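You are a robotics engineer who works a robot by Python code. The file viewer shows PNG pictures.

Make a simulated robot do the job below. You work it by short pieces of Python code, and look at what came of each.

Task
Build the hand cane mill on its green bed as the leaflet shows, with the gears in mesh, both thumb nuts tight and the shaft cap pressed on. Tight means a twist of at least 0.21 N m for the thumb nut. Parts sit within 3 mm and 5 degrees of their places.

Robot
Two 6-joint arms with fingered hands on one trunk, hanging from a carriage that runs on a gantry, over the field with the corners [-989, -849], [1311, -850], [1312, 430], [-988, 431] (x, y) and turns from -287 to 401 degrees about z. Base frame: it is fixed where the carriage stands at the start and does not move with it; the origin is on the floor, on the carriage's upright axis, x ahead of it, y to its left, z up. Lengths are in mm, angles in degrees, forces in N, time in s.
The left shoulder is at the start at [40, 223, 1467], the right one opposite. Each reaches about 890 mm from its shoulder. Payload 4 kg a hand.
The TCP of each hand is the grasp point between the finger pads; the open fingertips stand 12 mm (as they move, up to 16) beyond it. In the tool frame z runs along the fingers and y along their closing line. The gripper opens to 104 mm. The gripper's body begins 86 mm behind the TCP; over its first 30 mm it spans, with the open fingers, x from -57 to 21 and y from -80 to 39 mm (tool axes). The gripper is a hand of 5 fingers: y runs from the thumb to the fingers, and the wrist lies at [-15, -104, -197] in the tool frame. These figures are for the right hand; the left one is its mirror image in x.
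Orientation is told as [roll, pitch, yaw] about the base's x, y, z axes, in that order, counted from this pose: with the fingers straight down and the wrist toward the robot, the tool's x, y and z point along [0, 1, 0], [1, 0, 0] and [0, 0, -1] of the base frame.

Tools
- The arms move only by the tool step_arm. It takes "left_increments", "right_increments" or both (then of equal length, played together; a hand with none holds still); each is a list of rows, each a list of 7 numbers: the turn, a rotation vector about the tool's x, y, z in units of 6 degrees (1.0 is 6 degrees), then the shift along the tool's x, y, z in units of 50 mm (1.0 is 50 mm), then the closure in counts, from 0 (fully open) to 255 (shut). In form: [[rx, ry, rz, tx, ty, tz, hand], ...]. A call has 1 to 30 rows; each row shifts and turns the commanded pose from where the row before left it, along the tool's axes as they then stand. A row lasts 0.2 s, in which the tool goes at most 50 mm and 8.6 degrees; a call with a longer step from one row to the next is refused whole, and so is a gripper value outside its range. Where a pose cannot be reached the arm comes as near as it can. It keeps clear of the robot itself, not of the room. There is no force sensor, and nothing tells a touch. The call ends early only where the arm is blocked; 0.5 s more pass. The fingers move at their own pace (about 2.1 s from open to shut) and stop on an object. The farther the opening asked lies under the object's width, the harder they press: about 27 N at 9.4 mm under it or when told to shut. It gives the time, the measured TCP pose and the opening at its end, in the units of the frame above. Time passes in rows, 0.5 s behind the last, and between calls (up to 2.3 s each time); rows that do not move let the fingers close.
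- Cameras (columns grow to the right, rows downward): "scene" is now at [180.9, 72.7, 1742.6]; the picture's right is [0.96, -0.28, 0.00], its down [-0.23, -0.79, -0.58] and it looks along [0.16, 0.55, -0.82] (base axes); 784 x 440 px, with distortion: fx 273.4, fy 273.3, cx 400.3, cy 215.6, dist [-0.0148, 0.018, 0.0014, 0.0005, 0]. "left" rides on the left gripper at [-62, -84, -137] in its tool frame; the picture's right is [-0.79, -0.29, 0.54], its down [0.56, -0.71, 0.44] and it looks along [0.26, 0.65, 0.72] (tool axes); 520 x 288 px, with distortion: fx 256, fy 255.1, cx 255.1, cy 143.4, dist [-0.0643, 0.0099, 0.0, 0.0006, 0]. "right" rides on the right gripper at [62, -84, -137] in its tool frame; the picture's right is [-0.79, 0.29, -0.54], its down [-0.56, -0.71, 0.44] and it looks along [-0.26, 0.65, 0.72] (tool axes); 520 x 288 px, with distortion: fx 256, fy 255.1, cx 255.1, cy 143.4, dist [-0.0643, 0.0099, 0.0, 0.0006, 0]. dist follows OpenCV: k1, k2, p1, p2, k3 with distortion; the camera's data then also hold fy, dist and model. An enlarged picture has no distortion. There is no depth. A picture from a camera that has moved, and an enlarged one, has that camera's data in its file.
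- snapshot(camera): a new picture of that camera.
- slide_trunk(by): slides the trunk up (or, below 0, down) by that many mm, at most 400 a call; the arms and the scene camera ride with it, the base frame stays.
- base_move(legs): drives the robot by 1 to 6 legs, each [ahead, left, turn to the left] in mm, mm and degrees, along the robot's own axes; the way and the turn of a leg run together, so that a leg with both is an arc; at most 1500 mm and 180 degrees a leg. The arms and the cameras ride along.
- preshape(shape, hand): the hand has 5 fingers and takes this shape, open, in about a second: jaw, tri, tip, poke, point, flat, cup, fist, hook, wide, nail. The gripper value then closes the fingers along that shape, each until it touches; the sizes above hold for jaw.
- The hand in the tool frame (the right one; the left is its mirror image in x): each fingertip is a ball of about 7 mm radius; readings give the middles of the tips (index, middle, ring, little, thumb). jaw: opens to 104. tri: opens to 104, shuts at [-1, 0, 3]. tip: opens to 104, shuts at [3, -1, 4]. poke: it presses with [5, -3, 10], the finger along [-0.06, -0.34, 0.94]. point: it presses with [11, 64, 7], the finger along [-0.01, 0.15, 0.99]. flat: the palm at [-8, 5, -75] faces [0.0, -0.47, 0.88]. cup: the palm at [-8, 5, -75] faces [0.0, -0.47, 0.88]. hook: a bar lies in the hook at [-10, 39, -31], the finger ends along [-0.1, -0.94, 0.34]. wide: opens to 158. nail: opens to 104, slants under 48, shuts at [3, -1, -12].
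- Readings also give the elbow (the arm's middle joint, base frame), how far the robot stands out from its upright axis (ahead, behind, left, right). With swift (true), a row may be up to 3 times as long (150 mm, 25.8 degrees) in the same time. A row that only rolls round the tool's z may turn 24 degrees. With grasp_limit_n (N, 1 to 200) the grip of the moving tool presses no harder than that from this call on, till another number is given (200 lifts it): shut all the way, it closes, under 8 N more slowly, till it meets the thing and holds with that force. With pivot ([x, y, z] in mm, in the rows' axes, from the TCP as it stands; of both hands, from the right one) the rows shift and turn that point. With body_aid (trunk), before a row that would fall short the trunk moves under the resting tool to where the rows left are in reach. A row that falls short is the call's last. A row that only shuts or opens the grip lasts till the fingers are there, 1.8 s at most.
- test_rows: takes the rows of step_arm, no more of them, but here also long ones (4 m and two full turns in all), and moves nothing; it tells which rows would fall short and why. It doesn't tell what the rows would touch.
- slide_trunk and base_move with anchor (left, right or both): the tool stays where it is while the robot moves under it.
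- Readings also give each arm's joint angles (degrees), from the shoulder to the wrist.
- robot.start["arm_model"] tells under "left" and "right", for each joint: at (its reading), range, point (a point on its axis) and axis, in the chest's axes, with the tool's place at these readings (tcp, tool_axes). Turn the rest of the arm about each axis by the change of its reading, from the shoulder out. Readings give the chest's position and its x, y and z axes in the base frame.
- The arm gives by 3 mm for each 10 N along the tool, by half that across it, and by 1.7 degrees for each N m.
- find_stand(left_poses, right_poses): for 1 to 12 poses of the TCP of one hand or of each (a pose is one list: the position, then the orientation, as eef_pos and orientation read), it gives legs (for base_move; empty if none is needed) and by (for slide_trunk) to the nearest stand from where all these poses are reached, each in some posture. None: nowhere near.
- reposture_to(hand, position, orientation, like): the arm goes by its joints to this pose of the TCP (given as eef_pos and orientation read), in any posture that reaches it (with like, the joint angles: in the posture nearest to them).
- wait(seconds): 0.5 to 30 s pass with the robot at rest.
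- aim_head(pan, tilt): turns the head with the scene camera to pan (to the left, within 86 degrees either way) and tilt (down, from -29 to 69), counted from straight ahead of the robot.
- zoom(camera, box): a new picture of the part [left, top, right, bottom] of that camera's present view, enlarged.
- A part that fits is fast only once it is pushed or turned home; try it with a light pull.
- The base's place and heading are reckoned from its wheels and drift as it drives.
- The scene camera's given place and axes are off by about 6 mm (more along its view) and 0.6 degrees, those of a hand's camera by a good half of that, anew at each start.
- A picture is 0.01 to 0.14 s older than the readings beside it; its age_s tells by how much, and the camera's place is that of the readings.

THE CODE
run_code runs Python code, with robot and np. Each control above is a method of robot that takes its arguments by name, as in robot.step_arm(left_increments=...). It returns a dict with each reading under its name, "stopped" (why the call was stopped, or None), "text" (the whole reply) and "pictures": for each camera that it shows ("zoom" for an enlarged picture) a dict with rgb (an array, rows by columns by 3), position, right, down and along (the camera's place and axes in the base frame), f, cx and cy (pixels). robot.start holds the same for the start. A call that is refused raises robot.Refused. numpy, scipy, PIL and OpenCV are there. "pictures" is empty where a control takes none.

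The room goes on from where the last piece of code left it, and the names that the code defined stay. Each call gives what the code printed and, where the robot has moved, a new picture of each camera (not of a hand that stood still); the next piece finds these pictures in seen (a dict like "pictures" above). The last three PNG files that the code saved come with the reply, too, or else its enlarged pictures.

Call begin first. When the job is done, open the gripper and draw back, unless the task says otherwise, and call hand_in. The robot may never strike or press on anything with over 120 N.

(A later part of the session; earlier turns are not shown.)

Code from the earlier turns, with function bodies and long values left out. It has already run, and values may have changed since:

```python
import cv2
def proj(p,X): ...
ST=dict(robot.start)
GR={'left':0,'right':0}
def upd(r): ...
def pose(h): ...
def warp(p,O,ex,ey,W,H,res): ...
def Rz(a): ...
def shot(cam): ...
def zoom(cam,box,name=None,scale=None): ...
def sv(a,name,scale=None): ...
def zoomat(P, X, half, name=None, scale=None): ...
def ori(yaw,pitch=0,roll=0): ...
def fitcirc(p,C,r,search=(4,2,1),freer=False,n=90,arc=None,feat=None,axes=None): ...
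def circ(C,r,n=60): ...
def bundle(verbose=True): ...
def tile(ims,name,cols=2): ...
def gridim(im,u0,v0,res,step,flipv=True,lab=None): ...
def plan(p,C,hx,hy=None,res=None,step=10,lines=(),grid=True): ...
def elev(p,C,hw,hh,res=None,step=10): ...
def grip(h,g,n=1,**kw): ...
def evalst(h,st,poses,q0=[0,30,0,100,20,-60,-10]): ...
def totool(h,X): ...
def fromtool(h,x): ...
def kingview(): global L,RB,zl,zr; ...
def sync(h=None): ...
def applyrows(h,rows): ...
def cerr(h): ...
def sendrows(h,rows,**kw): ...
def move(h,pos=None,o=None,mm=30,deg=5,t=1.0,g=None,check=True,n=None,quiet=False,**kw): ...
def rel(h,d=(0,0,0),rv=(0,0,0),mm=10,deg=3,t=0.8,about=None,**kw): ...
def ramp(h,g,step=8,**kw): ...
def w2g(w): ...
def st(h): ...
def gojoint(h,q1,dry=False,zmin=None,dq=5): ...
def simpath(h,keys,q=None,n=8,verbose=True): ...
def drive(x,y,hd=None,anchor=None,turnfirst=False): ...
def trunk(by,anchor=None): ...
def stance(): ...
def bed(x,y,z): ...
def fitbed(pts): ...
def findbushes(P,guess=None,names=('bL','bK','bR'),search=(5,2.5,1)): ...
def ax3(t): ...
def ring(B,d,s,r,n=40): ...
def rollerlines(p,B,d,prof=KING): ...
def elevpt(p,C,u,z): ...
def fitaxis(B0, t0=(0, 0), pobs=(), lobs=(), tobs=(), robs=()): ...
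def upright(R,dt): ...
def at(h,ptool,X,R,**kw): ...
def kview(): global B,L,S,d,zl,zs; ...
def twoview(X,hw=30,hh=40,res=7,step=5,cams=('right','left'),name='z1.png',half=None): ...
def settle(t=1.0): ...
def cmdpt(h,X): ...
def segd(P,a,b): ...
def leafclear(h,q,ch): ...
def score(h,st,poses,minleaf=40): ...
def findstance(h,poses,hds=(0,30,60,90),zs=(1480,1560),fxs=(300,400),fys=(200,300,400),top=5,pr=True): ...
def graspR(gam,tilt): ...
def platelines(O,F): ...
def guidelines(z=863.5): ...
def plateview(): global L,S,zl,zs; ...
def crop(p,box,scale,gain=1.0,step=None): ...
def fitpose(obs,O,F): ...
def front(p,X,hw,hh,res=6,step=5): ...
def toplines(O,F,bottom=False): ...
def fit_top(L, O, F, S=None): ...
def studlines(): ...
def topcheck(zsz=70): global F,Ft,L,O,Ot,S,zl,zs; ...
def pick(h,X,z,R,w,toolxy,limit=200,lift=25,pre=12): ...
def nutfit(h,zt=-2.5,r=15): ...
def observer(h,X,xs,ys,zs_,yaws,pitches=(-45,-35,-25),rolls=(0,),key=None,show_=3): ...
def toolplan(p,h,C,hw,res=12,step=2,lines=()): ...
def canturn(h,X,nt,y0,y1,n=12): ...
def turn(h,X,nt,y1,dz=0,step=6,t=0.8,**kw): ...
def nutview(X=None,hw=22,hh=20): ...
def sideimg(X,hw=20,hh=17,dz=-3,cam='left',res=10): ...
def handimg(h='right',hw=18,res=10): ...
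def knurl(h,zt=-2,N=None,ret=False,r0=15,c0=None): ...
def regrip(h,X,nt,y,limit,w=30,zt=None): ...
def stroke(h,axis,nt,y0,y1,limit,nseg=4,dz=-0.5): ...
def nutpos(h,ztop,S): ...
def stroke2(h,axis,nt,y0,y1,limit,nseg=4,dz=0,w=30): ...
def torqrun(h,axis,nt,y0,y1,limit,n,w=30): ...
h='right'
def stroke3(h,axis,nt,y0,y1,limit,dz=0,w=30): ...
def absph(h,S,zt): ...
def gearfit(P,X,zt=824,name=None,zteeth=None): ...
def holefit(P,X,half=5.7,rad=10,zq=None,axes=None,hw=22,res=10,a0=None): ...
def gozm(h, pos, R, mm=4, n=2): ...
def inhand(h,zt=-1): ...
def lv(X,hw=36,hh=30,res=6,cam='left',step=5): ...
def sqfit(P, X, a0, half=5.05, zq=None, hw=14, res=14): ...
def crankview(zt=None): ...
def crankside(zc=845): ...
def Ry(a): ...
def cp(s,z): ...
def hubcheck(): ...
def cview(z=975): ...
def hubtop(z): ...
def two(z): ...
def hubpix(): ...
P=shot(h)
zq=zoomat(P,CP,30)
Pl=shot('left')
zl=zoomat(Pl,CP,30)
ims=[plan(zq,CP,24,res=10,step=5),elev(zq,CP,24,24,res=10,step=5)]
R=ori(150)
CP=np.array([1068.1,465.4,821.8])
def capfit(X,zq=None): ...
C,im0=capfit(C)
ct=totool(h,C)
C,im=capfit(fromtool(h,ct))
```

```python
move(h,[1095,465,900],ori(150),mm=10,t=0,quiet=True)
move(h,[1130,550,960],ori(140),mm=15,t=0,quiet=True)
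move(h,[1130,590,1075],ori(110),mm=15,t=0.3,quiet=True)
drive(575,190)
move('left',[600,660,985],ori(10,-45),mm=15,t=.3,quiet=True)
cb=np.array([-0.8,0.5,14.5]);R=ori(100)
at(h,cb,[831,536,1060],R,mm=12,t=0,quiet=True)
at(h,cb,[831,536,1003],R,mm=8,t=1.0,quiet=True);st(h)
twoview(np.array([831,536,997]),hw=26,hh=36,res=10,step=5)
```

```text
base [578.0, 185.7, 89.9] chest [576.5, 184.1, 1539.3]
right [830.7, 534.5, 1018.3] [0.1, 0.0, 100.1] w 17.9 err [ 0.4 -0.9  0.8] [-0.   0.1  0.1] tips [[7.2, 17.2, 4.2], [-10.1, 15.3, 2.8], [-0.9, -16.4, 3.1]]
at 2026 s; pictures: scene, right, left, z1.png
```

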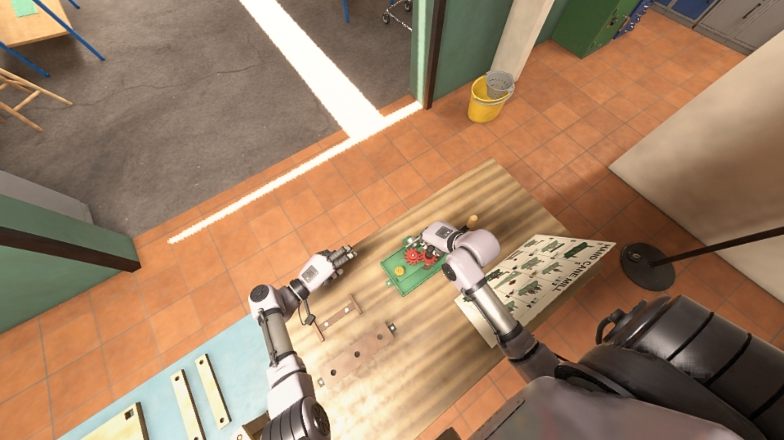

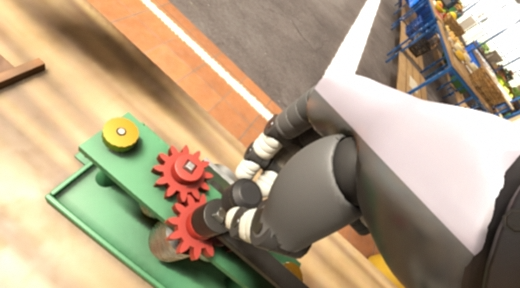

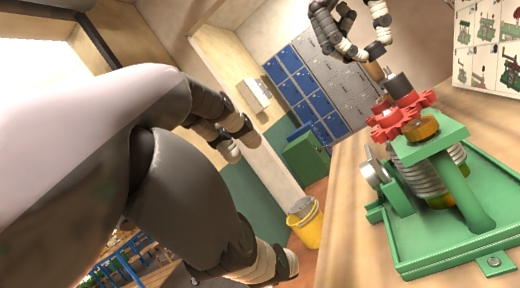

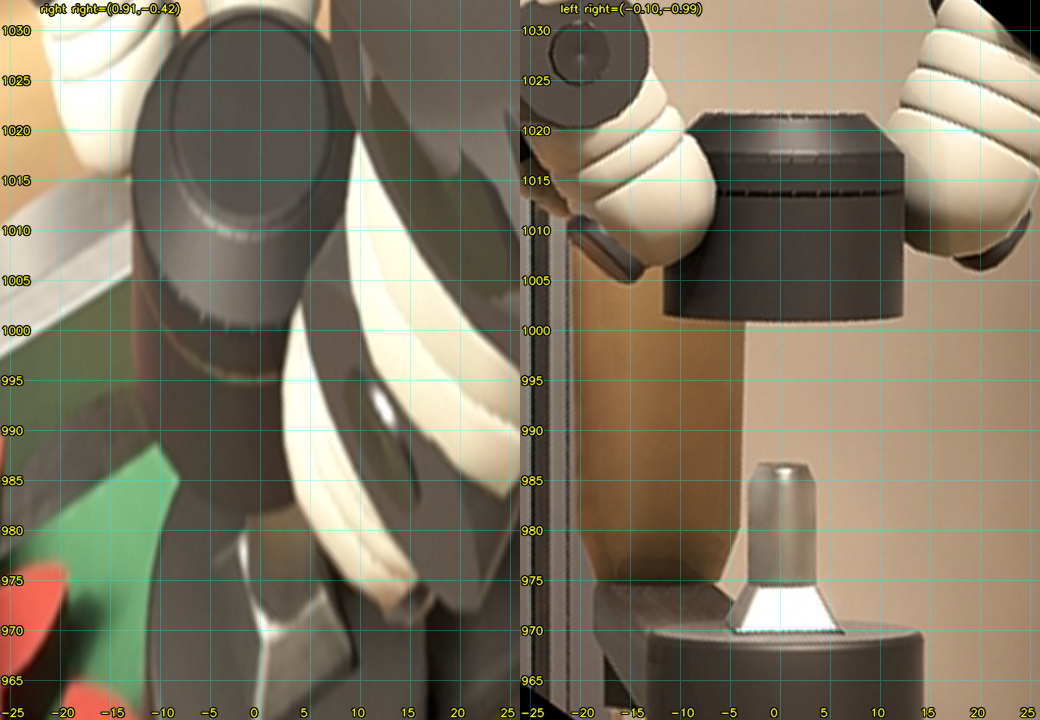

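```python
rel(h,[3.05,-0.15,0],mm=2,t=0,quiet=True);rel(h,[0,0,-10],mm=2,t=1.0,quiet=True);st(h)
twoview(np.array([831,536,988]),hw=22,hh=32,res=11,step=2)
```

```text
right [833.7, 534.9, 1007.8] [0.1, 0.0, 100.1] w 17.9 err [ 0.4 -0.3  0.3] [-0.   0.1  0.1] tips [[7.2, 17.2, 4.2], [-10.1, 15.3, 2.8], [-0.9, -16.4, 3.1]]
at 2030 s; pictures: scene, right, z1.png
```

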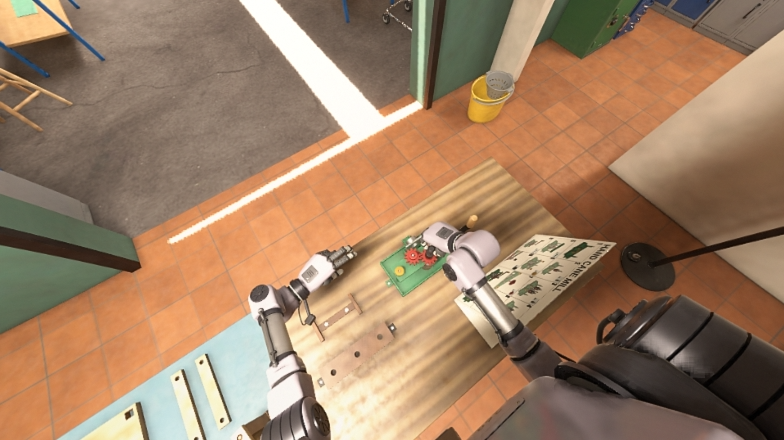

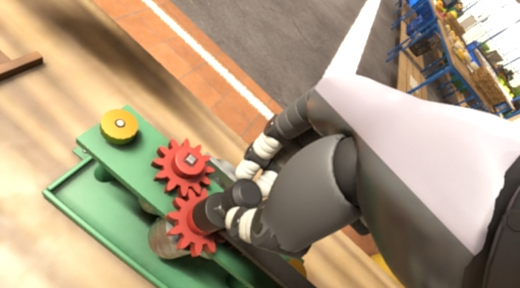

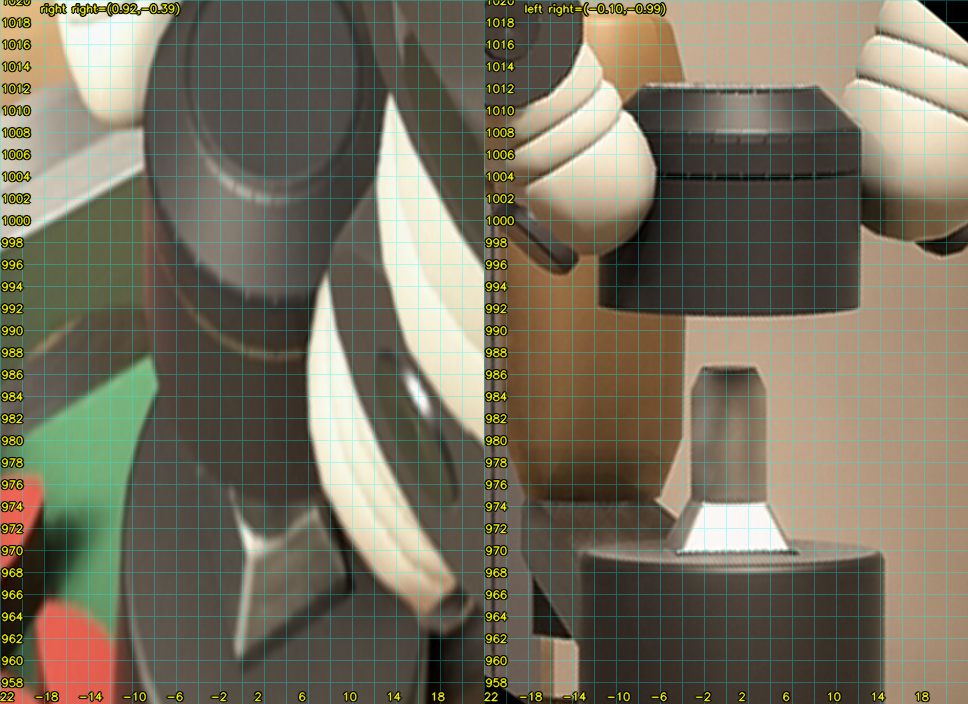

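```python
rel(h,[-0.5,0.05,0],mm=1,t=0,quiet=True)
ims=[]
def cv_(): return lv(np.array([831,536,986]),hw=22,hh=24,res=10,step=2)
for dz in (-9,-6,-4):
    rel(h,[0,0,dz],mm=1.0,t=.8,quiet=True);st(h);ims.append(cv_())
tile(ims,'z1.png',3)
```

```text
right [833.5, 534.9, 999.3] [0.1, 0.0, 100.1] w 17.1 err [ 0.7 -0.4  0.8] [-0.   0.1  0.1] tips [[6.6, 16.0, 3.9], [-9.8, 13.9, 2.2], [-0.5, -14.4, 2.1]]
right [834.8, 535.0, 993.5] [0.1, 0.0, 100.1] w 15.9 err [ 2.  -0.3  1. ] [-0.   0.1  0.1] tips [[6.8, 15.3, 3.2], [-10.1, 12.2, 2.4], [-0.2, -12.4, 2.3]]
right [833.8, 535.1, 990.5] [0.1, 0.0, 100.1] w 13.4 err [ 1.  -0.2  2. ] [-0.   0.1  0.1] tips [[7.1, 13.8, 3.5], [-10.1, 12.2, 2.4], [0.5, -13.3, 1.6]]
at 2037 s; pictures: scene, right, z1.png
```

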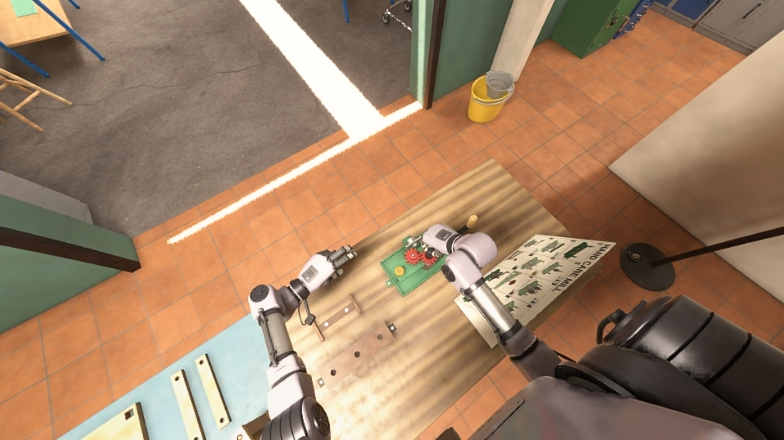

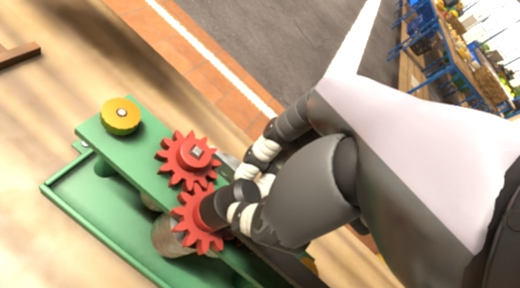

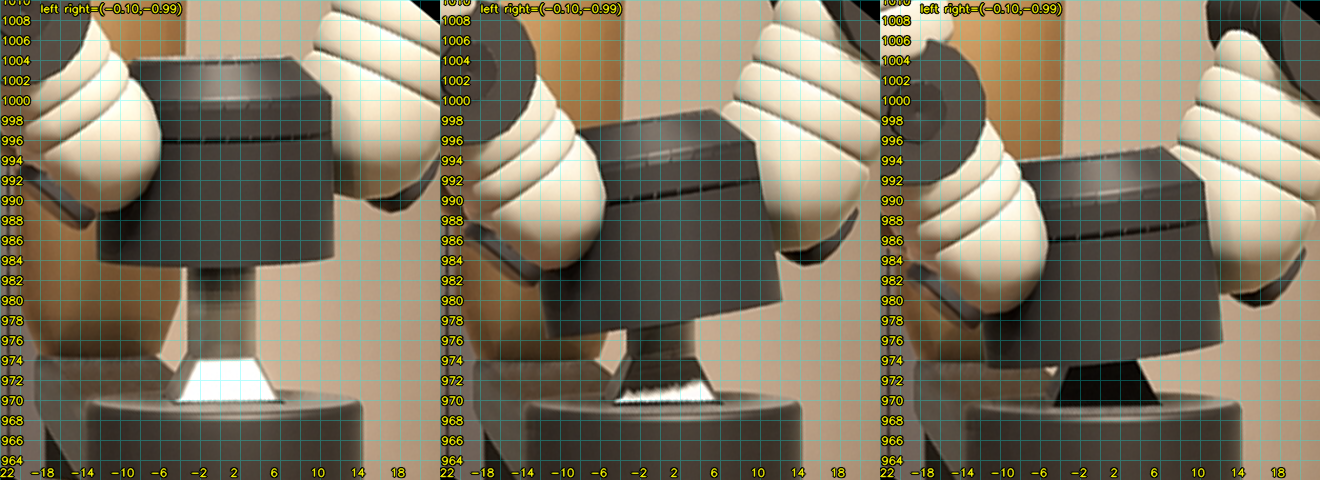

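```python
ramp(h,w2g(38),8);settle(.5);ims=[cv_()]
rel(h,[0,0,45],mm=6,t=.8,quiet=True);ims.append(cv_())
ims.append(lv(np.array([832,536,986]),hw=22,hh=24,res=10,step=2,cam='right'))
tile(ims,'z1.png',3)
```

```text
at 2044 s; pictures: scene, right, z1.png
```

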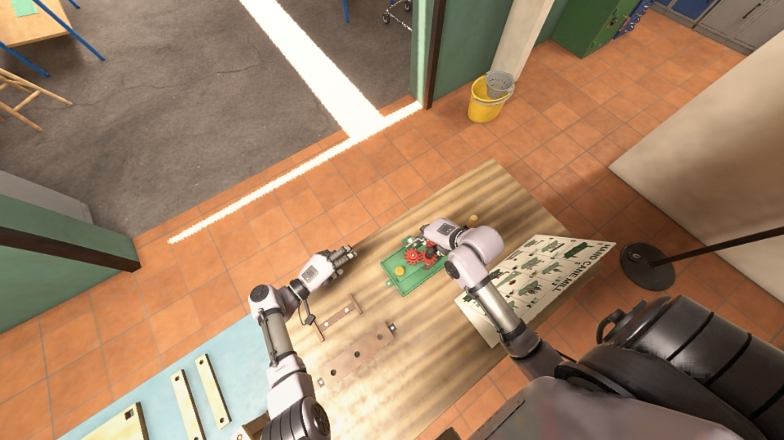

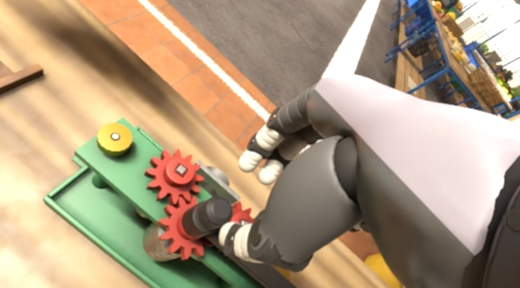

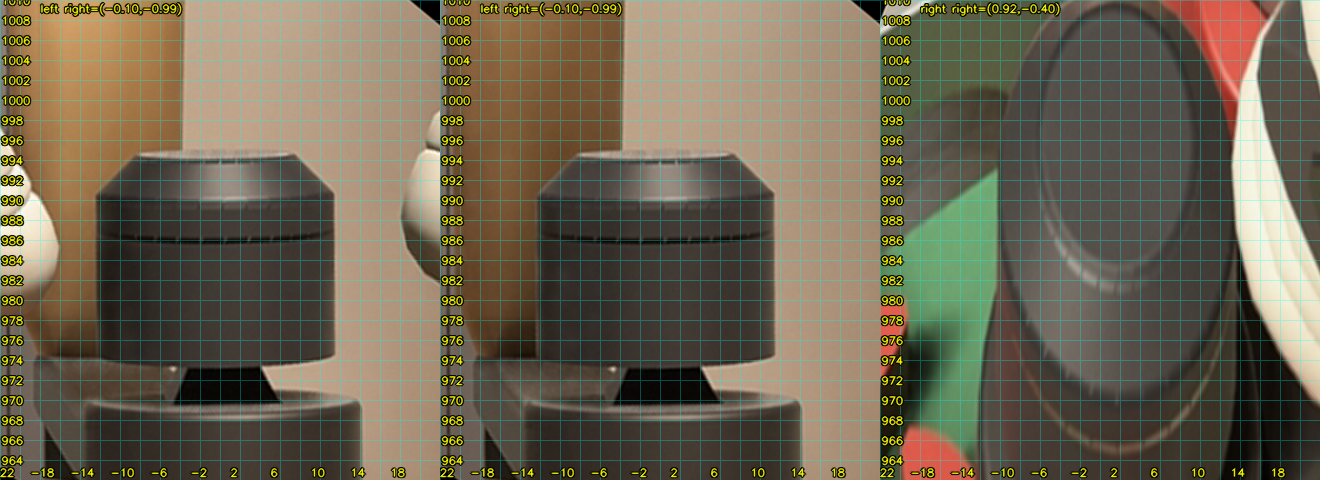

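```python
rel(h,[0,0,25],mm=8,t=0,quiet=True)
GR[h]=0;upd(robot.preshape(shape='poke',hand='right'));settle(.8);sync(h)
print(ST['right_fingertips'],ST['right_width'])
grip(h,0,1,grasp_limit_n=200)
tipc=np.array(ST['right_fingertips'][0],float)
R=ori(100)
at(h,tipc,[832.7,535.6,1012],R,mm=6,t=1.0,quiet=True);st(h)
twoview(np.array([832.5,536,1000]),hw=26,hh=30,res=10,step=2)
```

```text
[[5.5, -10.3, -0.6], [-9.6, -4.4, -47.7], [-25.6, -7.5, -55.4], [-41.4, -9.9, -62.1], [14.8, 1.2, -34.5]] 0.3
right [837.0, 545.8, 1011.7] [0.2, 0.1, 99.7] w 0.3 err [ 0.7 -0.9  0.3] [-0.1  0.2 -0.3] tips [[5.5, -10.3, -0.6], [-9.6, -4.4, -47.7], [14.8, 1.2, -34.5]]
at 2051 s; pictures: scene, right, z1.png
```

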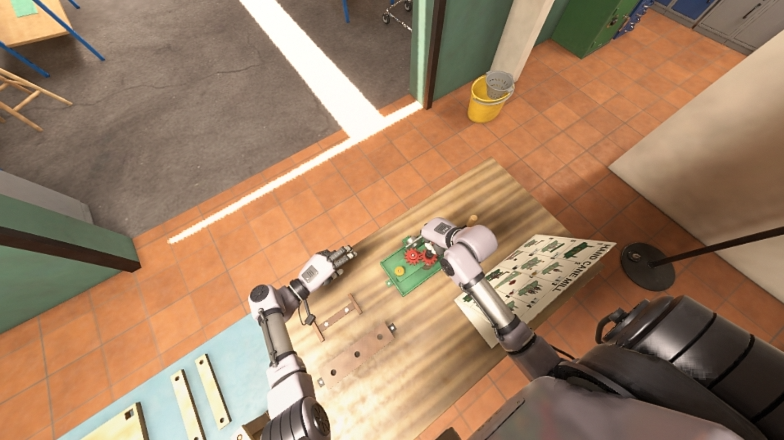

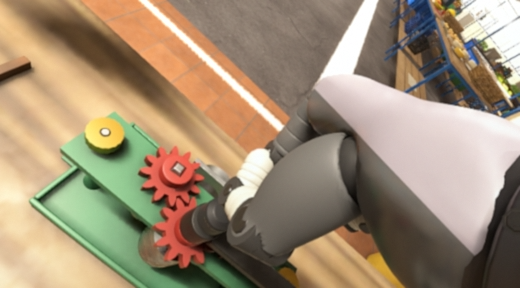

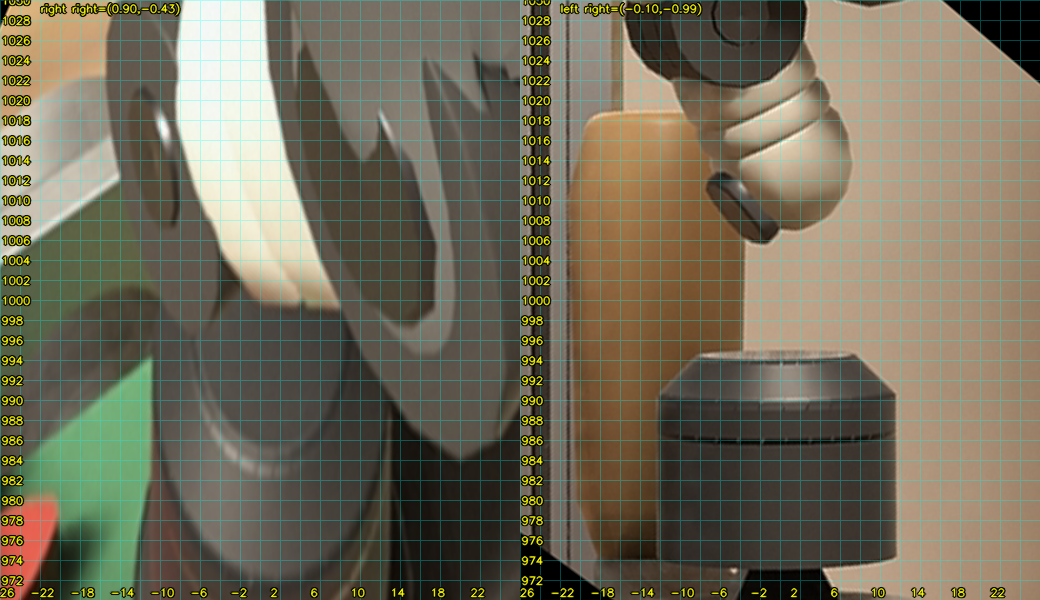

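```python
ims=[]
def cv2_(): return lv(np.array([832,536,992]),hw=20,hh=26,res=9,step=2)
for dz in (-11,-4,-4,-4):
    rel(h,[0,0,dz],mm=1.2,t=.7,quiet=True);e=cerr(h)[0];print(np.round(e,1),ST['right_fingertips'][0]);ims.append(cv2_())
    if e[2]>11: break
tile(ims,'z1.png',4)
```

```text
[1.  0.7 1.6] [4.8, -4.6, 1.8]
[0.3 1.  1.6] [6.0, 0.8, 4.2]
[0.7 1.7 4.6] [5.2, -0.7, 2.7]
[0.5 6.5 6.1] [5.4, -1.9, 2.5]
at 2060 s; pictures: scene, right, z1.png
```

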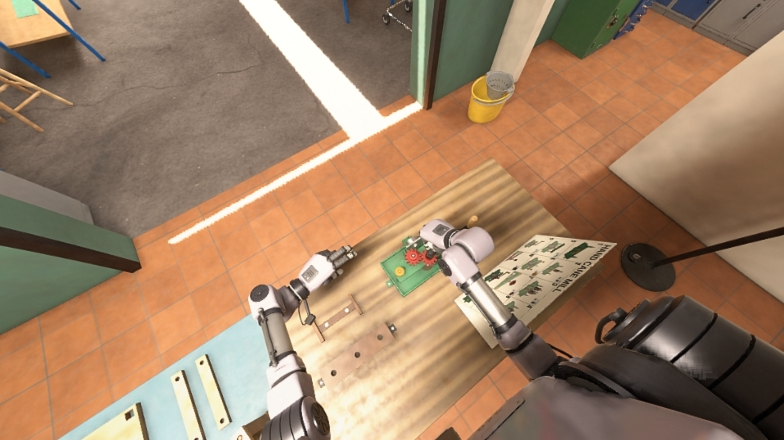

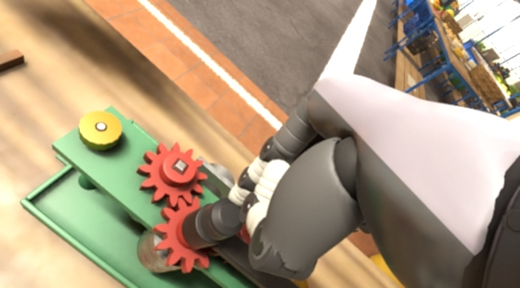

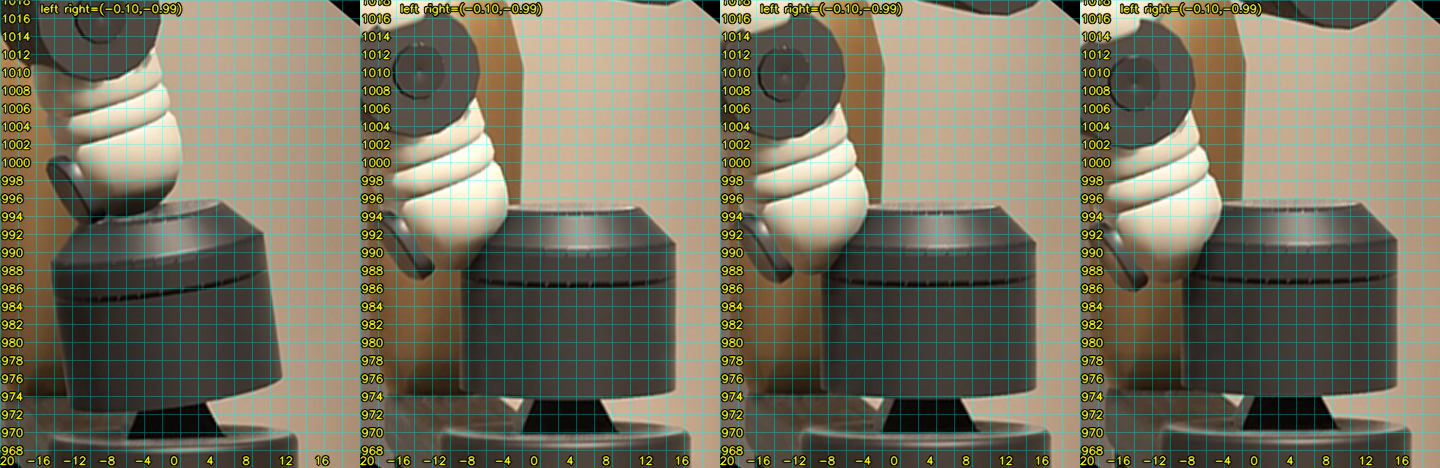

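```python
rel(h,[0,0,24],mm=2,t=1.0,quiet=True);st(h)
tile([lv(np.array([832,536,975]),hw=45,hh=50,res=7,step=5),lv(np.array([832,536,985]),hw=30,hh=50,res=7,step=5,cam='right')],'z1.png',2)
Ps=shot('scene');zs_=zoomat(Ps,np.array([820,545,930.]),100);sv(plan(zs_,[820,545,931],140,70,res=4,step=10),'z2.png')
```

```text
right [836.7, 545.1, 1012.6] [0.1, 0.1, 99.7] w 0.3 err [ 0.4 -1.6  0.2] [-0.1  0.1 -0.3] tips [[5.2, -2.0, 1.5], [-9.6, -4.4, -47.7], [5.9, -2.4, -40.8]]
at 2064 s; pictures: scene, right, z1.png, z2.png
```

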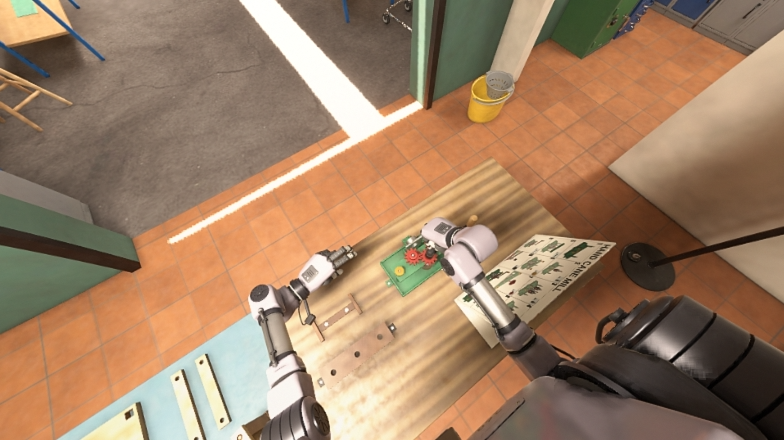

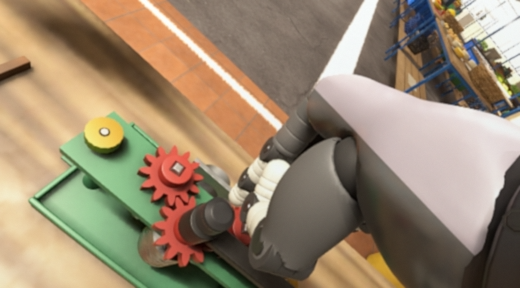

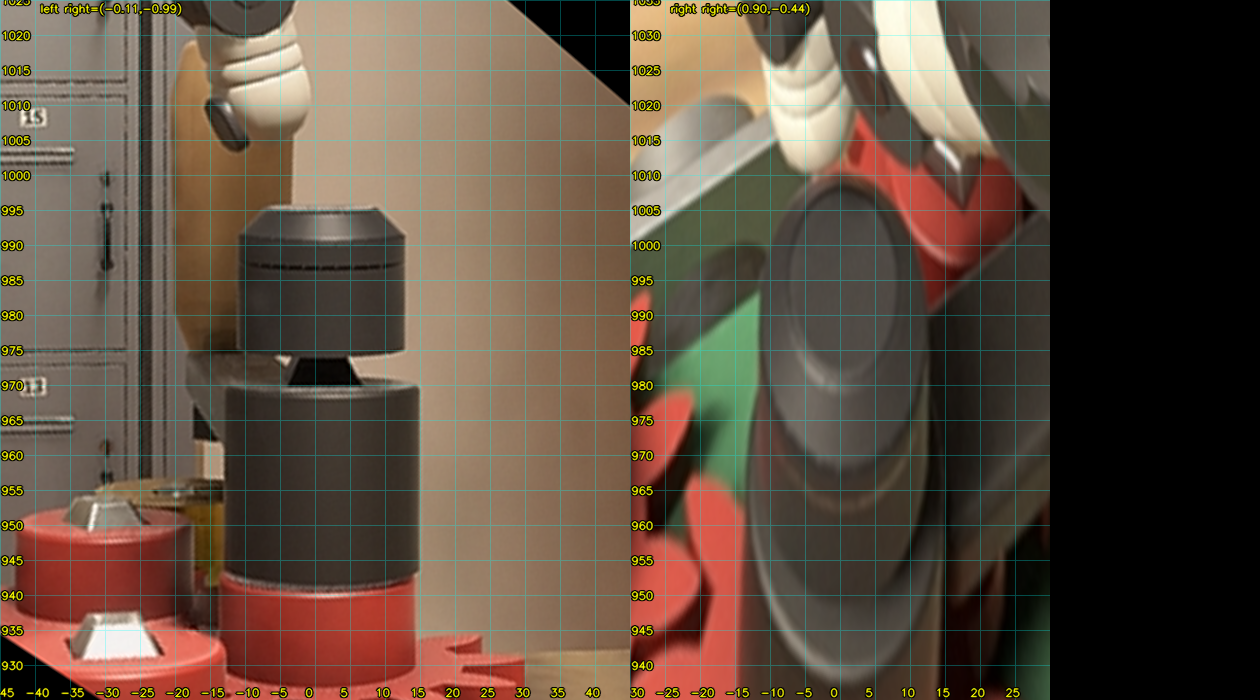

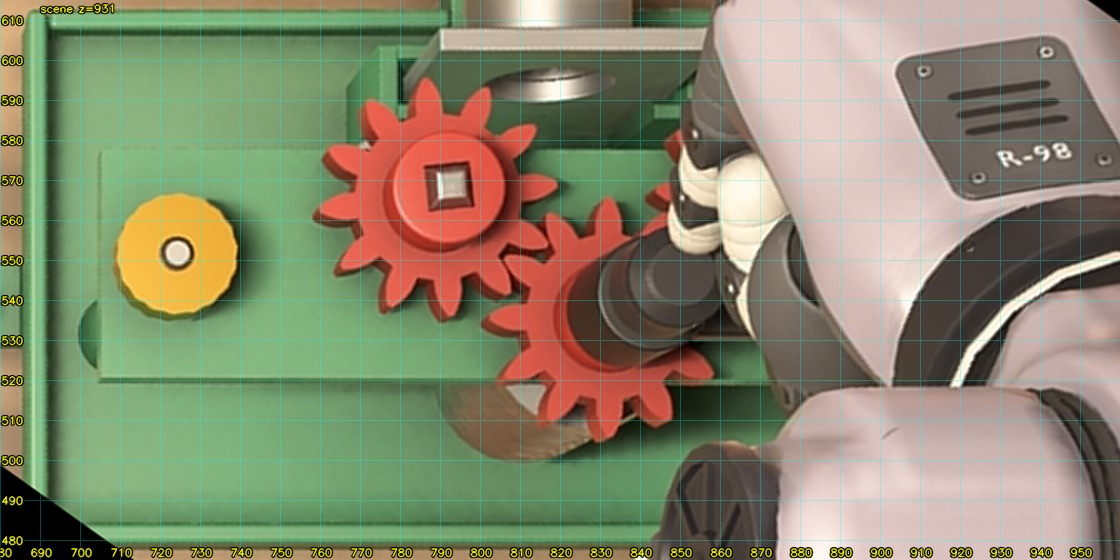

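```python
rel(h,[1.2,-8.5,-6],mm=2,t=1.0,quiet=True);st(h)
tile([cv2_(),lv(np.array([832,536,995]),hw=20,hh=26,res=9,step=2,cam='right')],'z1.png',2)
```

```text
right [838.1, 538.4, 1006.6] [0.1, 0.1, 99.7] w 0.3 err [0.6 0.2 0.2] [-0.1  0.1 -0.3] tips [[5.2, -2.0, 1.5], [-9.6, -4.4, -47.7], [5.9, -2.4, -40.8]]
at 2067 s; pictures: scene, right, z1.png
```

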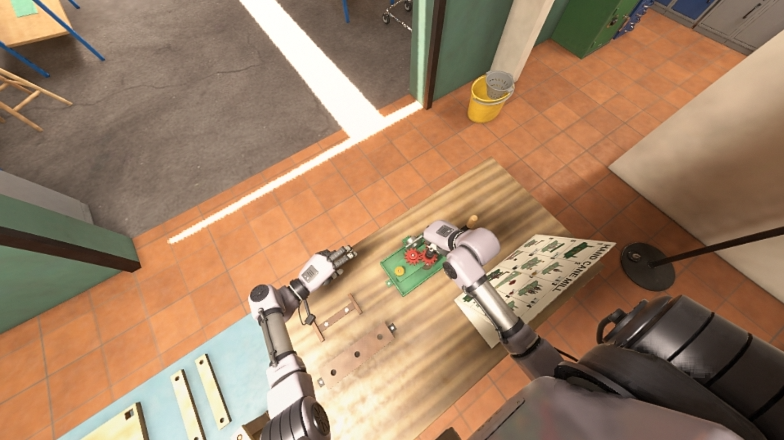

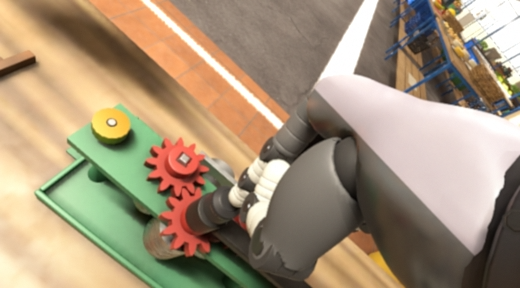

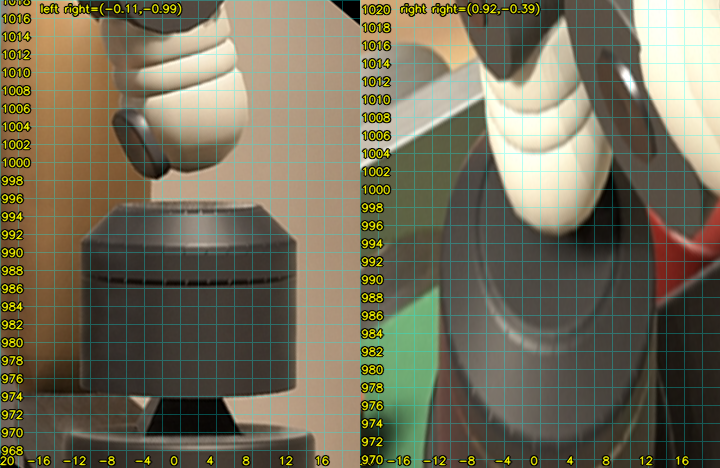

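```python
ims=[]
for dz in (-6,-4,-4,-4):
    rel(h,[0,0,dz],mm=1.2,t=.7,quiet=True);e=cerr(h)[0];print(np.round(e,1),ST['right_fingertips'][0]);ims.append(cv2_())
    if e[2]>10.5 or np.linalg.norm(e[:2])>5: break
tile(ims,'z1.png',4)
```

```text
[1.1 0.6 4.4] [5.3, -2.2, 2.5]
[-0.2  2.6  8.4] [4.7, -1.8, 2.5]
[ 0.8  2.6 11.3] [4.9, -3.7, 1.5]
at 2072 s; pictures: scene, right, z1.png
```

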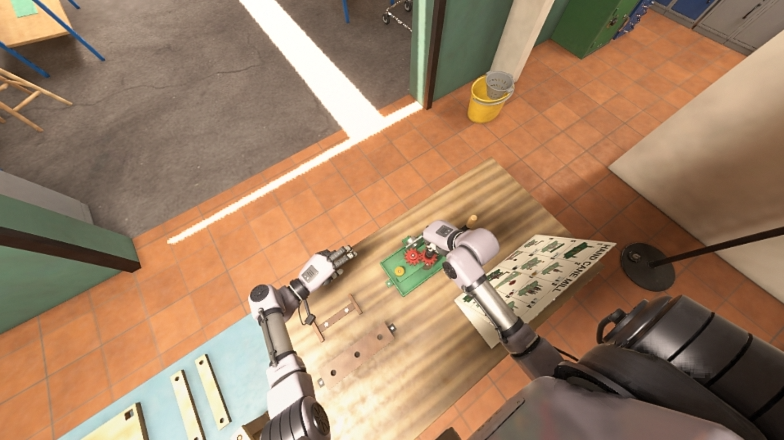

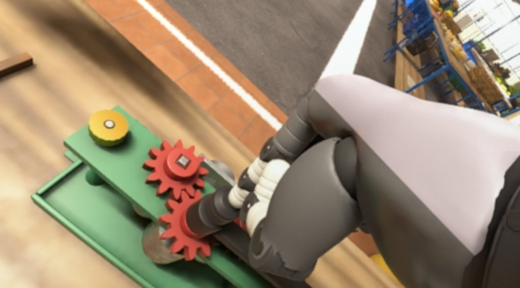

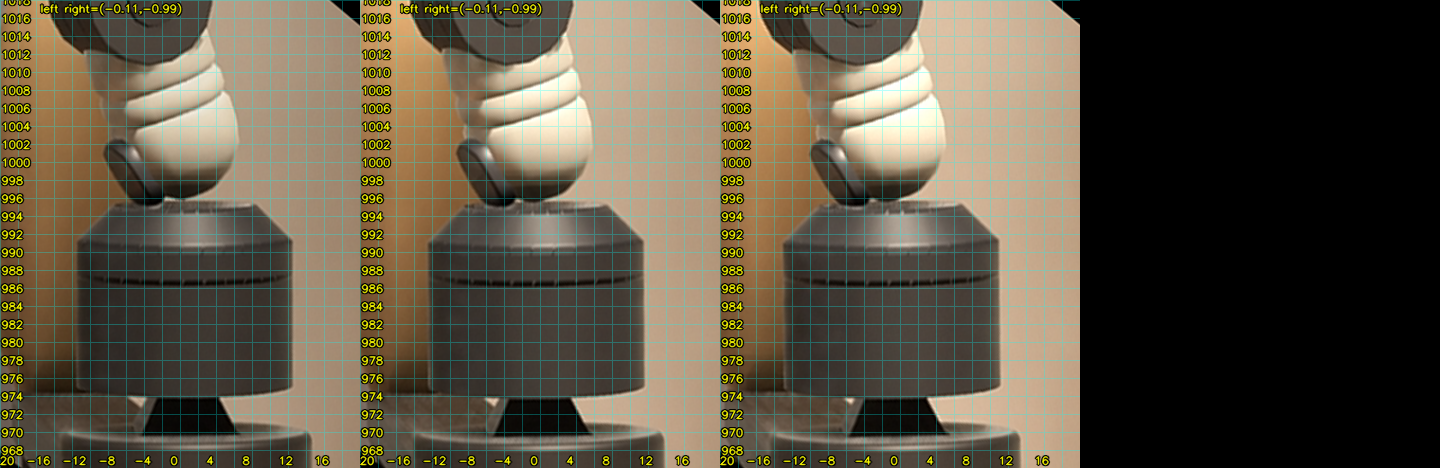

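```python
rel(h,[0,0,16],mm=2,t=0,quiet=True);rel(h,[0,0,45],mm=8,t=.3,quiet=True)
GR[h]=0;upd(robot.preshape(shape='tri',hand='right'));settle(1.0);sync(h)
ramp(h,w2g(38),12);settle(.5);st(h)
Pl=shot('left');X=np.array([1000,370,830.]);u,v=proj(Pl,X)[0];print(u,v)
Ps=shot('scene');O=np.array([1255,385,803.]);e1=np.array([-1.,0,0]);e2=np.array([0,224-385,1055-803.]);e2/=np.linalg.norm(e2)
zs1=zoomat(Ps,O+e1*255+e2*50,50);im,m=warp(zs1,O+e2*100+e1*200,e1,-e2,110,95,9);sv(im,'z1.png')
```

```text
right [838.5, 537.4, 1053.3] [0.2, 0.2, 99.7] w 38.8 err [ 0.   0.  -0.1] [0. 0. 0.] tips [[7.7, 25.8, 3.8], [-9.6, 25.4, 3.6], [0.0, -27.1, 3.0]]
508.6790041336197 82.20833986079353
at 2085 s; pictures: scene, right, z1.png
```

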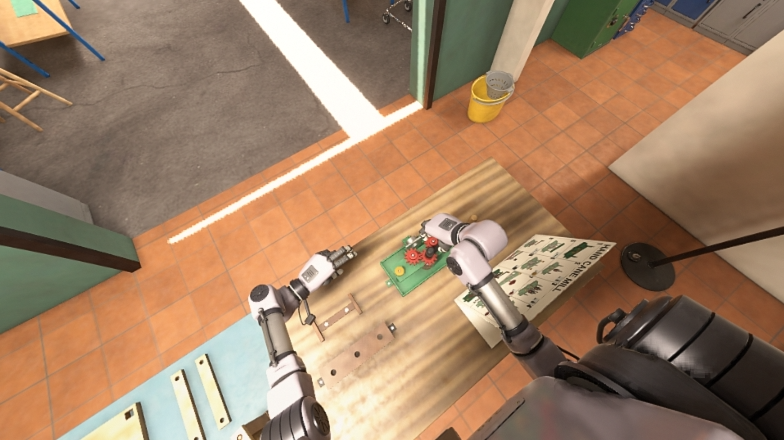

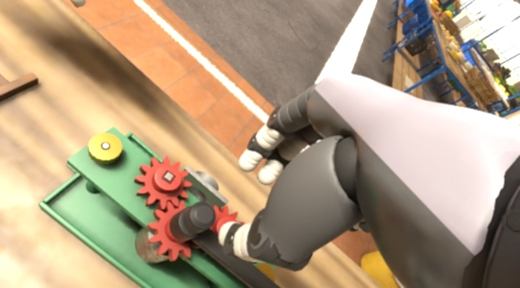

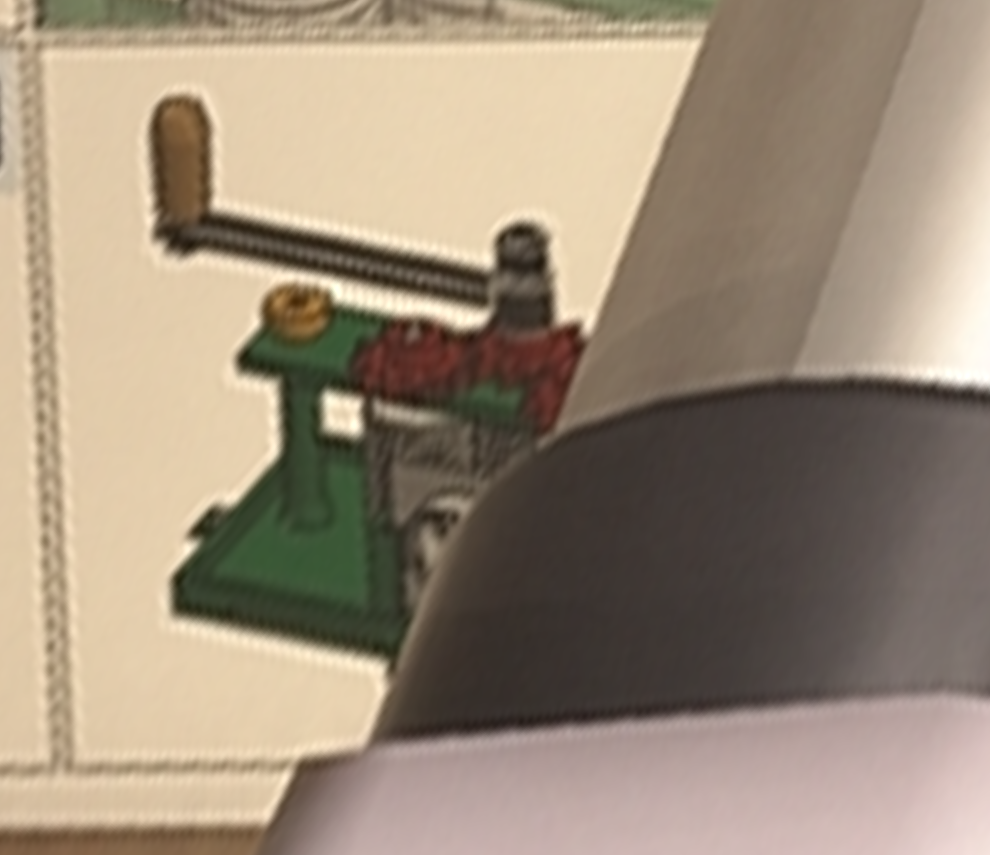

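```python
R=ori(100)
at(h,np.array([-0.8,0.5,0]),[832.6,535.6,1015],R,mm=6,t=.8,quiet=True)
C,im=capfit([832.6,535.6,995.3]);d=totool(h,C)[:2]-np.array([-0.2,1.8]);print(d)
if np.linalg.norm(d)<4: rel(h,R@np.r_[d*0.7,0],mm=2,t=0,quiet=True)
rel(h,[0,0,-29.5],mm=3,t=.8,quiet=True);st(h)
ims=[cv_()]
ramp(h,w2g(24+5),10);ramp(h,w2g(24-4),4,grasp_limit_n=5);grip(h,255,5,grasp_limit_n=5);settle(.6);st(h);ims.append(cv_())
rel(h,[0,0,4],mm=0.8,t=.8,quiet=True);st(h);ims.append(cv_())
tile(ims,'z1.png',3)
```

```text
cap [831.9 536.4 995.3] r 7.92 q 0.80 [ 0.5  1.5 20.2]
[ 0.7 -0.3]
right [830.9, 536.4, 984.2] [-0.2, -0.3, 100.2] w 38.8 err [-0.5  1.7 -1.3] [ 0.3 -0.1  0.2] tips [[7.7, 25.8, 3.8], [-9.6, 25.4, 3.6], [0.0, -27.1, 3.0]]
right [831.0, 536.2, 984.3] [-0.2, -0.3, 100.2] w 17.8 err [-0.4  1.5 -1.2] [ 0.3 -0.1  0.2] tips [[6.2, 16.0, 3.9], [-10.2, 15.7, 3.8], [-0.1, -16.3, 2.8]]
right [830.4, 534.4, 986.5] [-0.1, -0.3, 100.2] w 16.4 err [-1.  -0.3 -3. ] [ 0.3 -0.   0.2] tips [[6.5, 14.7, 4.5], [-10.0, 16.3, 3.8], [-0.1, -16.3, 2.8]]
at 2098 s; pictures: scene, right, z1.png
```

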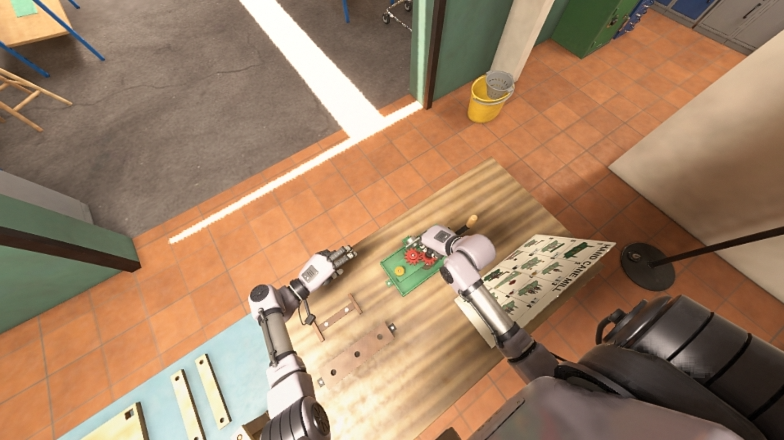

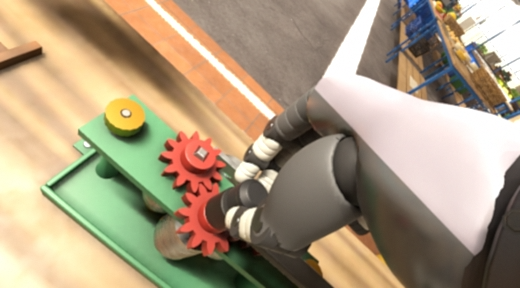

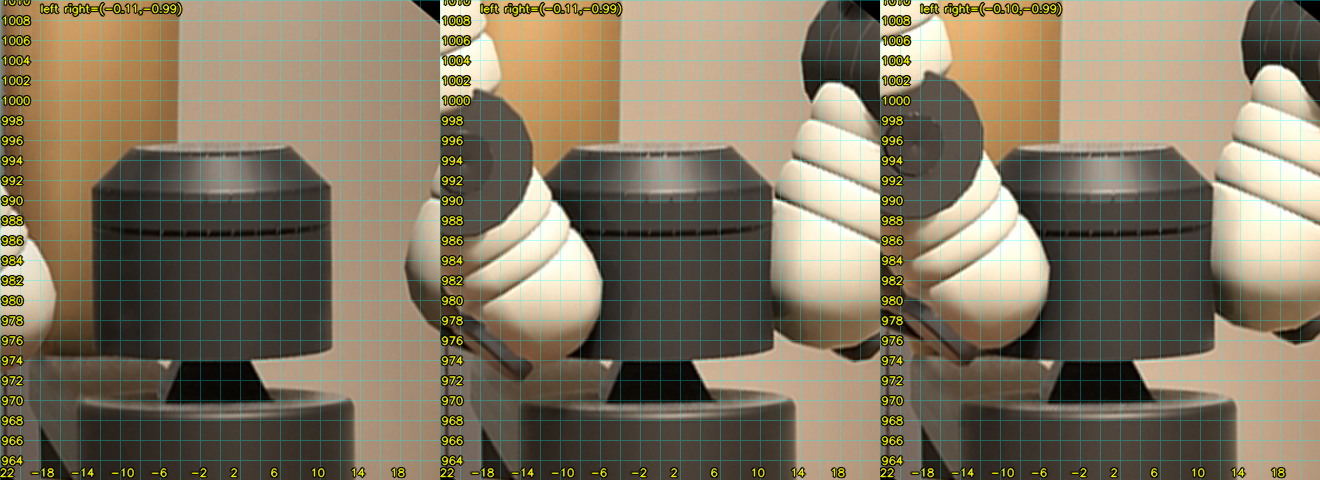

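```python
rel(h,[0,0,-2],mm=1,t=0,quiet=True);ramp(h,w2g(44),10);settle(.4)
rel(h,[0,0,85],mm=6,t=0,quiet=True)
move(h,[915,560,1090],ori(105),mm=12,deg=4,t=.3,quiet=True)
grip(h,0,2,grasp_limit_n=200);settle(1.0)
P=shot(h);zq=zoomat(P,np.array([840,548,935.]),75);sv(plan(zq,[840,548,931],130,65,res=4.4,step=10),'z2.png')
Pl=shot('left');z=zoom('left',[330,20,520,288]);sv(cv2.resize(z['rgb'],None,fx=2.4,fy=2.4,interpolation=cv2.INTER_CUBIC),'z1.png')
```

```text
at 2112 s; pictures: scene, right, z2.png, z1.png
```

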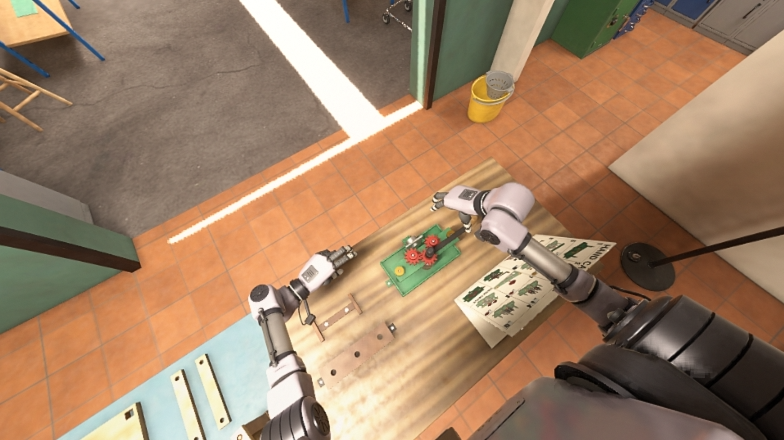

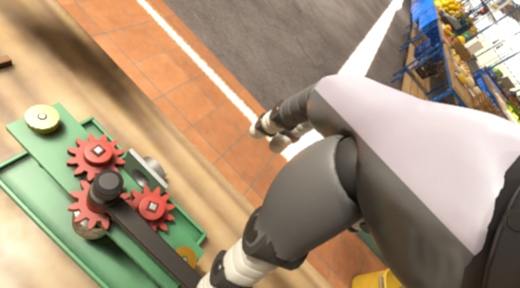

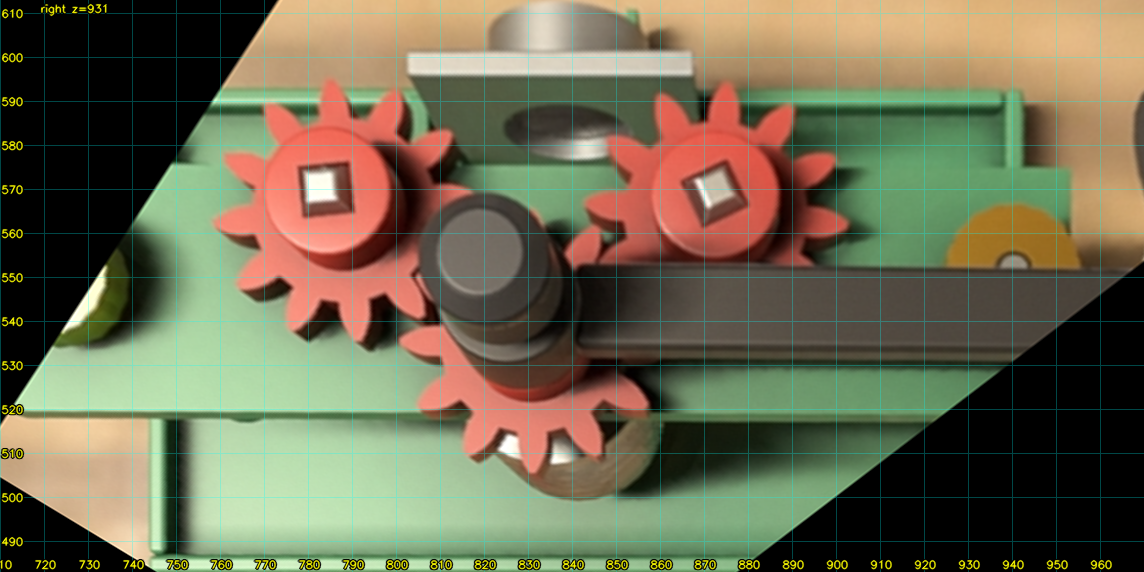

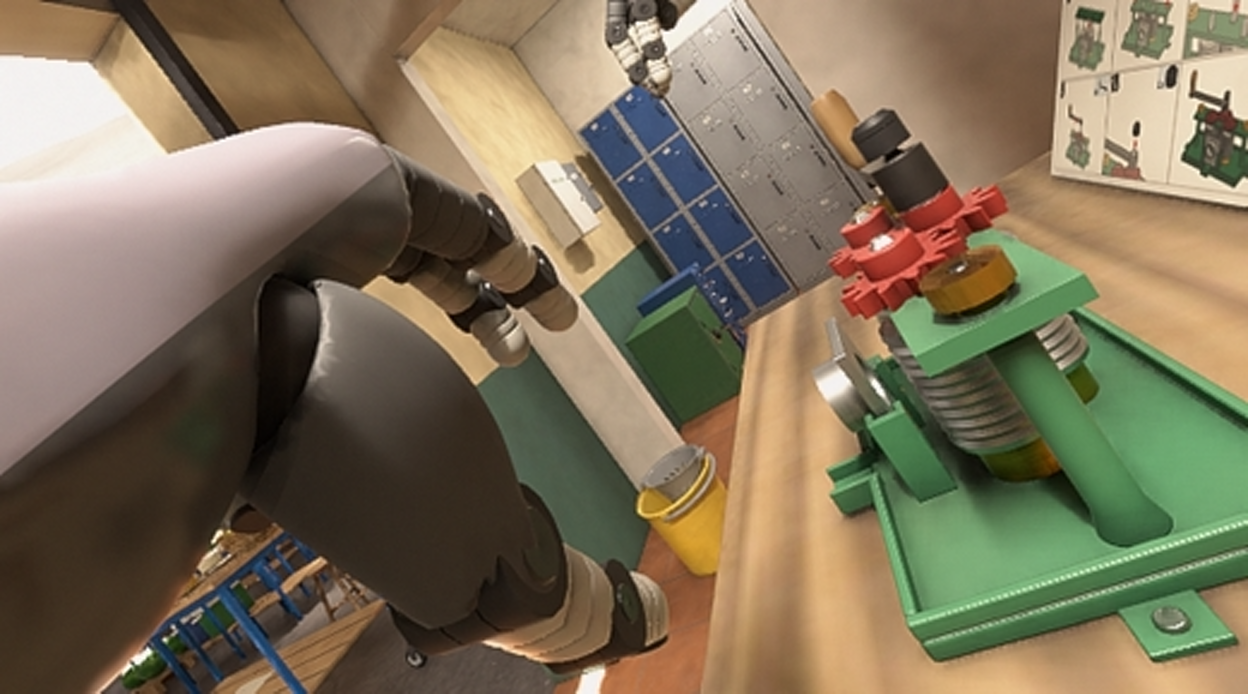

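```python
sync();rel('left',[-30,20,90],mm=15,quiet=True);grip('left',0,2)
trunk(130)
drive(560,60)
st('left');st('right')
upd(robot.aim_head(pan=-30,tilt=60));settle(.8)
Ps=shot('scene');z=zoomat(Ps,np.array([860,545,900.]),130);sv(cv2.resize(z['rgb'],None,fx=1.5,fy=1.5,interpolation=cv2.INTER_CUBIC),'z1.png')
```

```text
base [561.5, 60.2, 89.7] chest [560.3, 56.5, 1626.9]
left [553.1, 549.5, 1163.1] [-0.2, -45.0, 10.2] w 96.4 err [0. 0. 0.] [0. 0. 0.] tips [[-10.8, 57.7, 3.7], [10.4, 59.0, 4.3], [-0.1, -59.4, 0.8]]
right [896.7, 434.7, 1178.8] [0.0, -0.3, 105.3] w 100.3 err [0. 0. 0.] [0. 0. 0.] tips [[11.0, 58.2, 3.2], [-10.6, 58.9, 4.3], [0.4, -58.9, 2.3]]
at 2128 s; pictures: scene, right, left, z1.png
```

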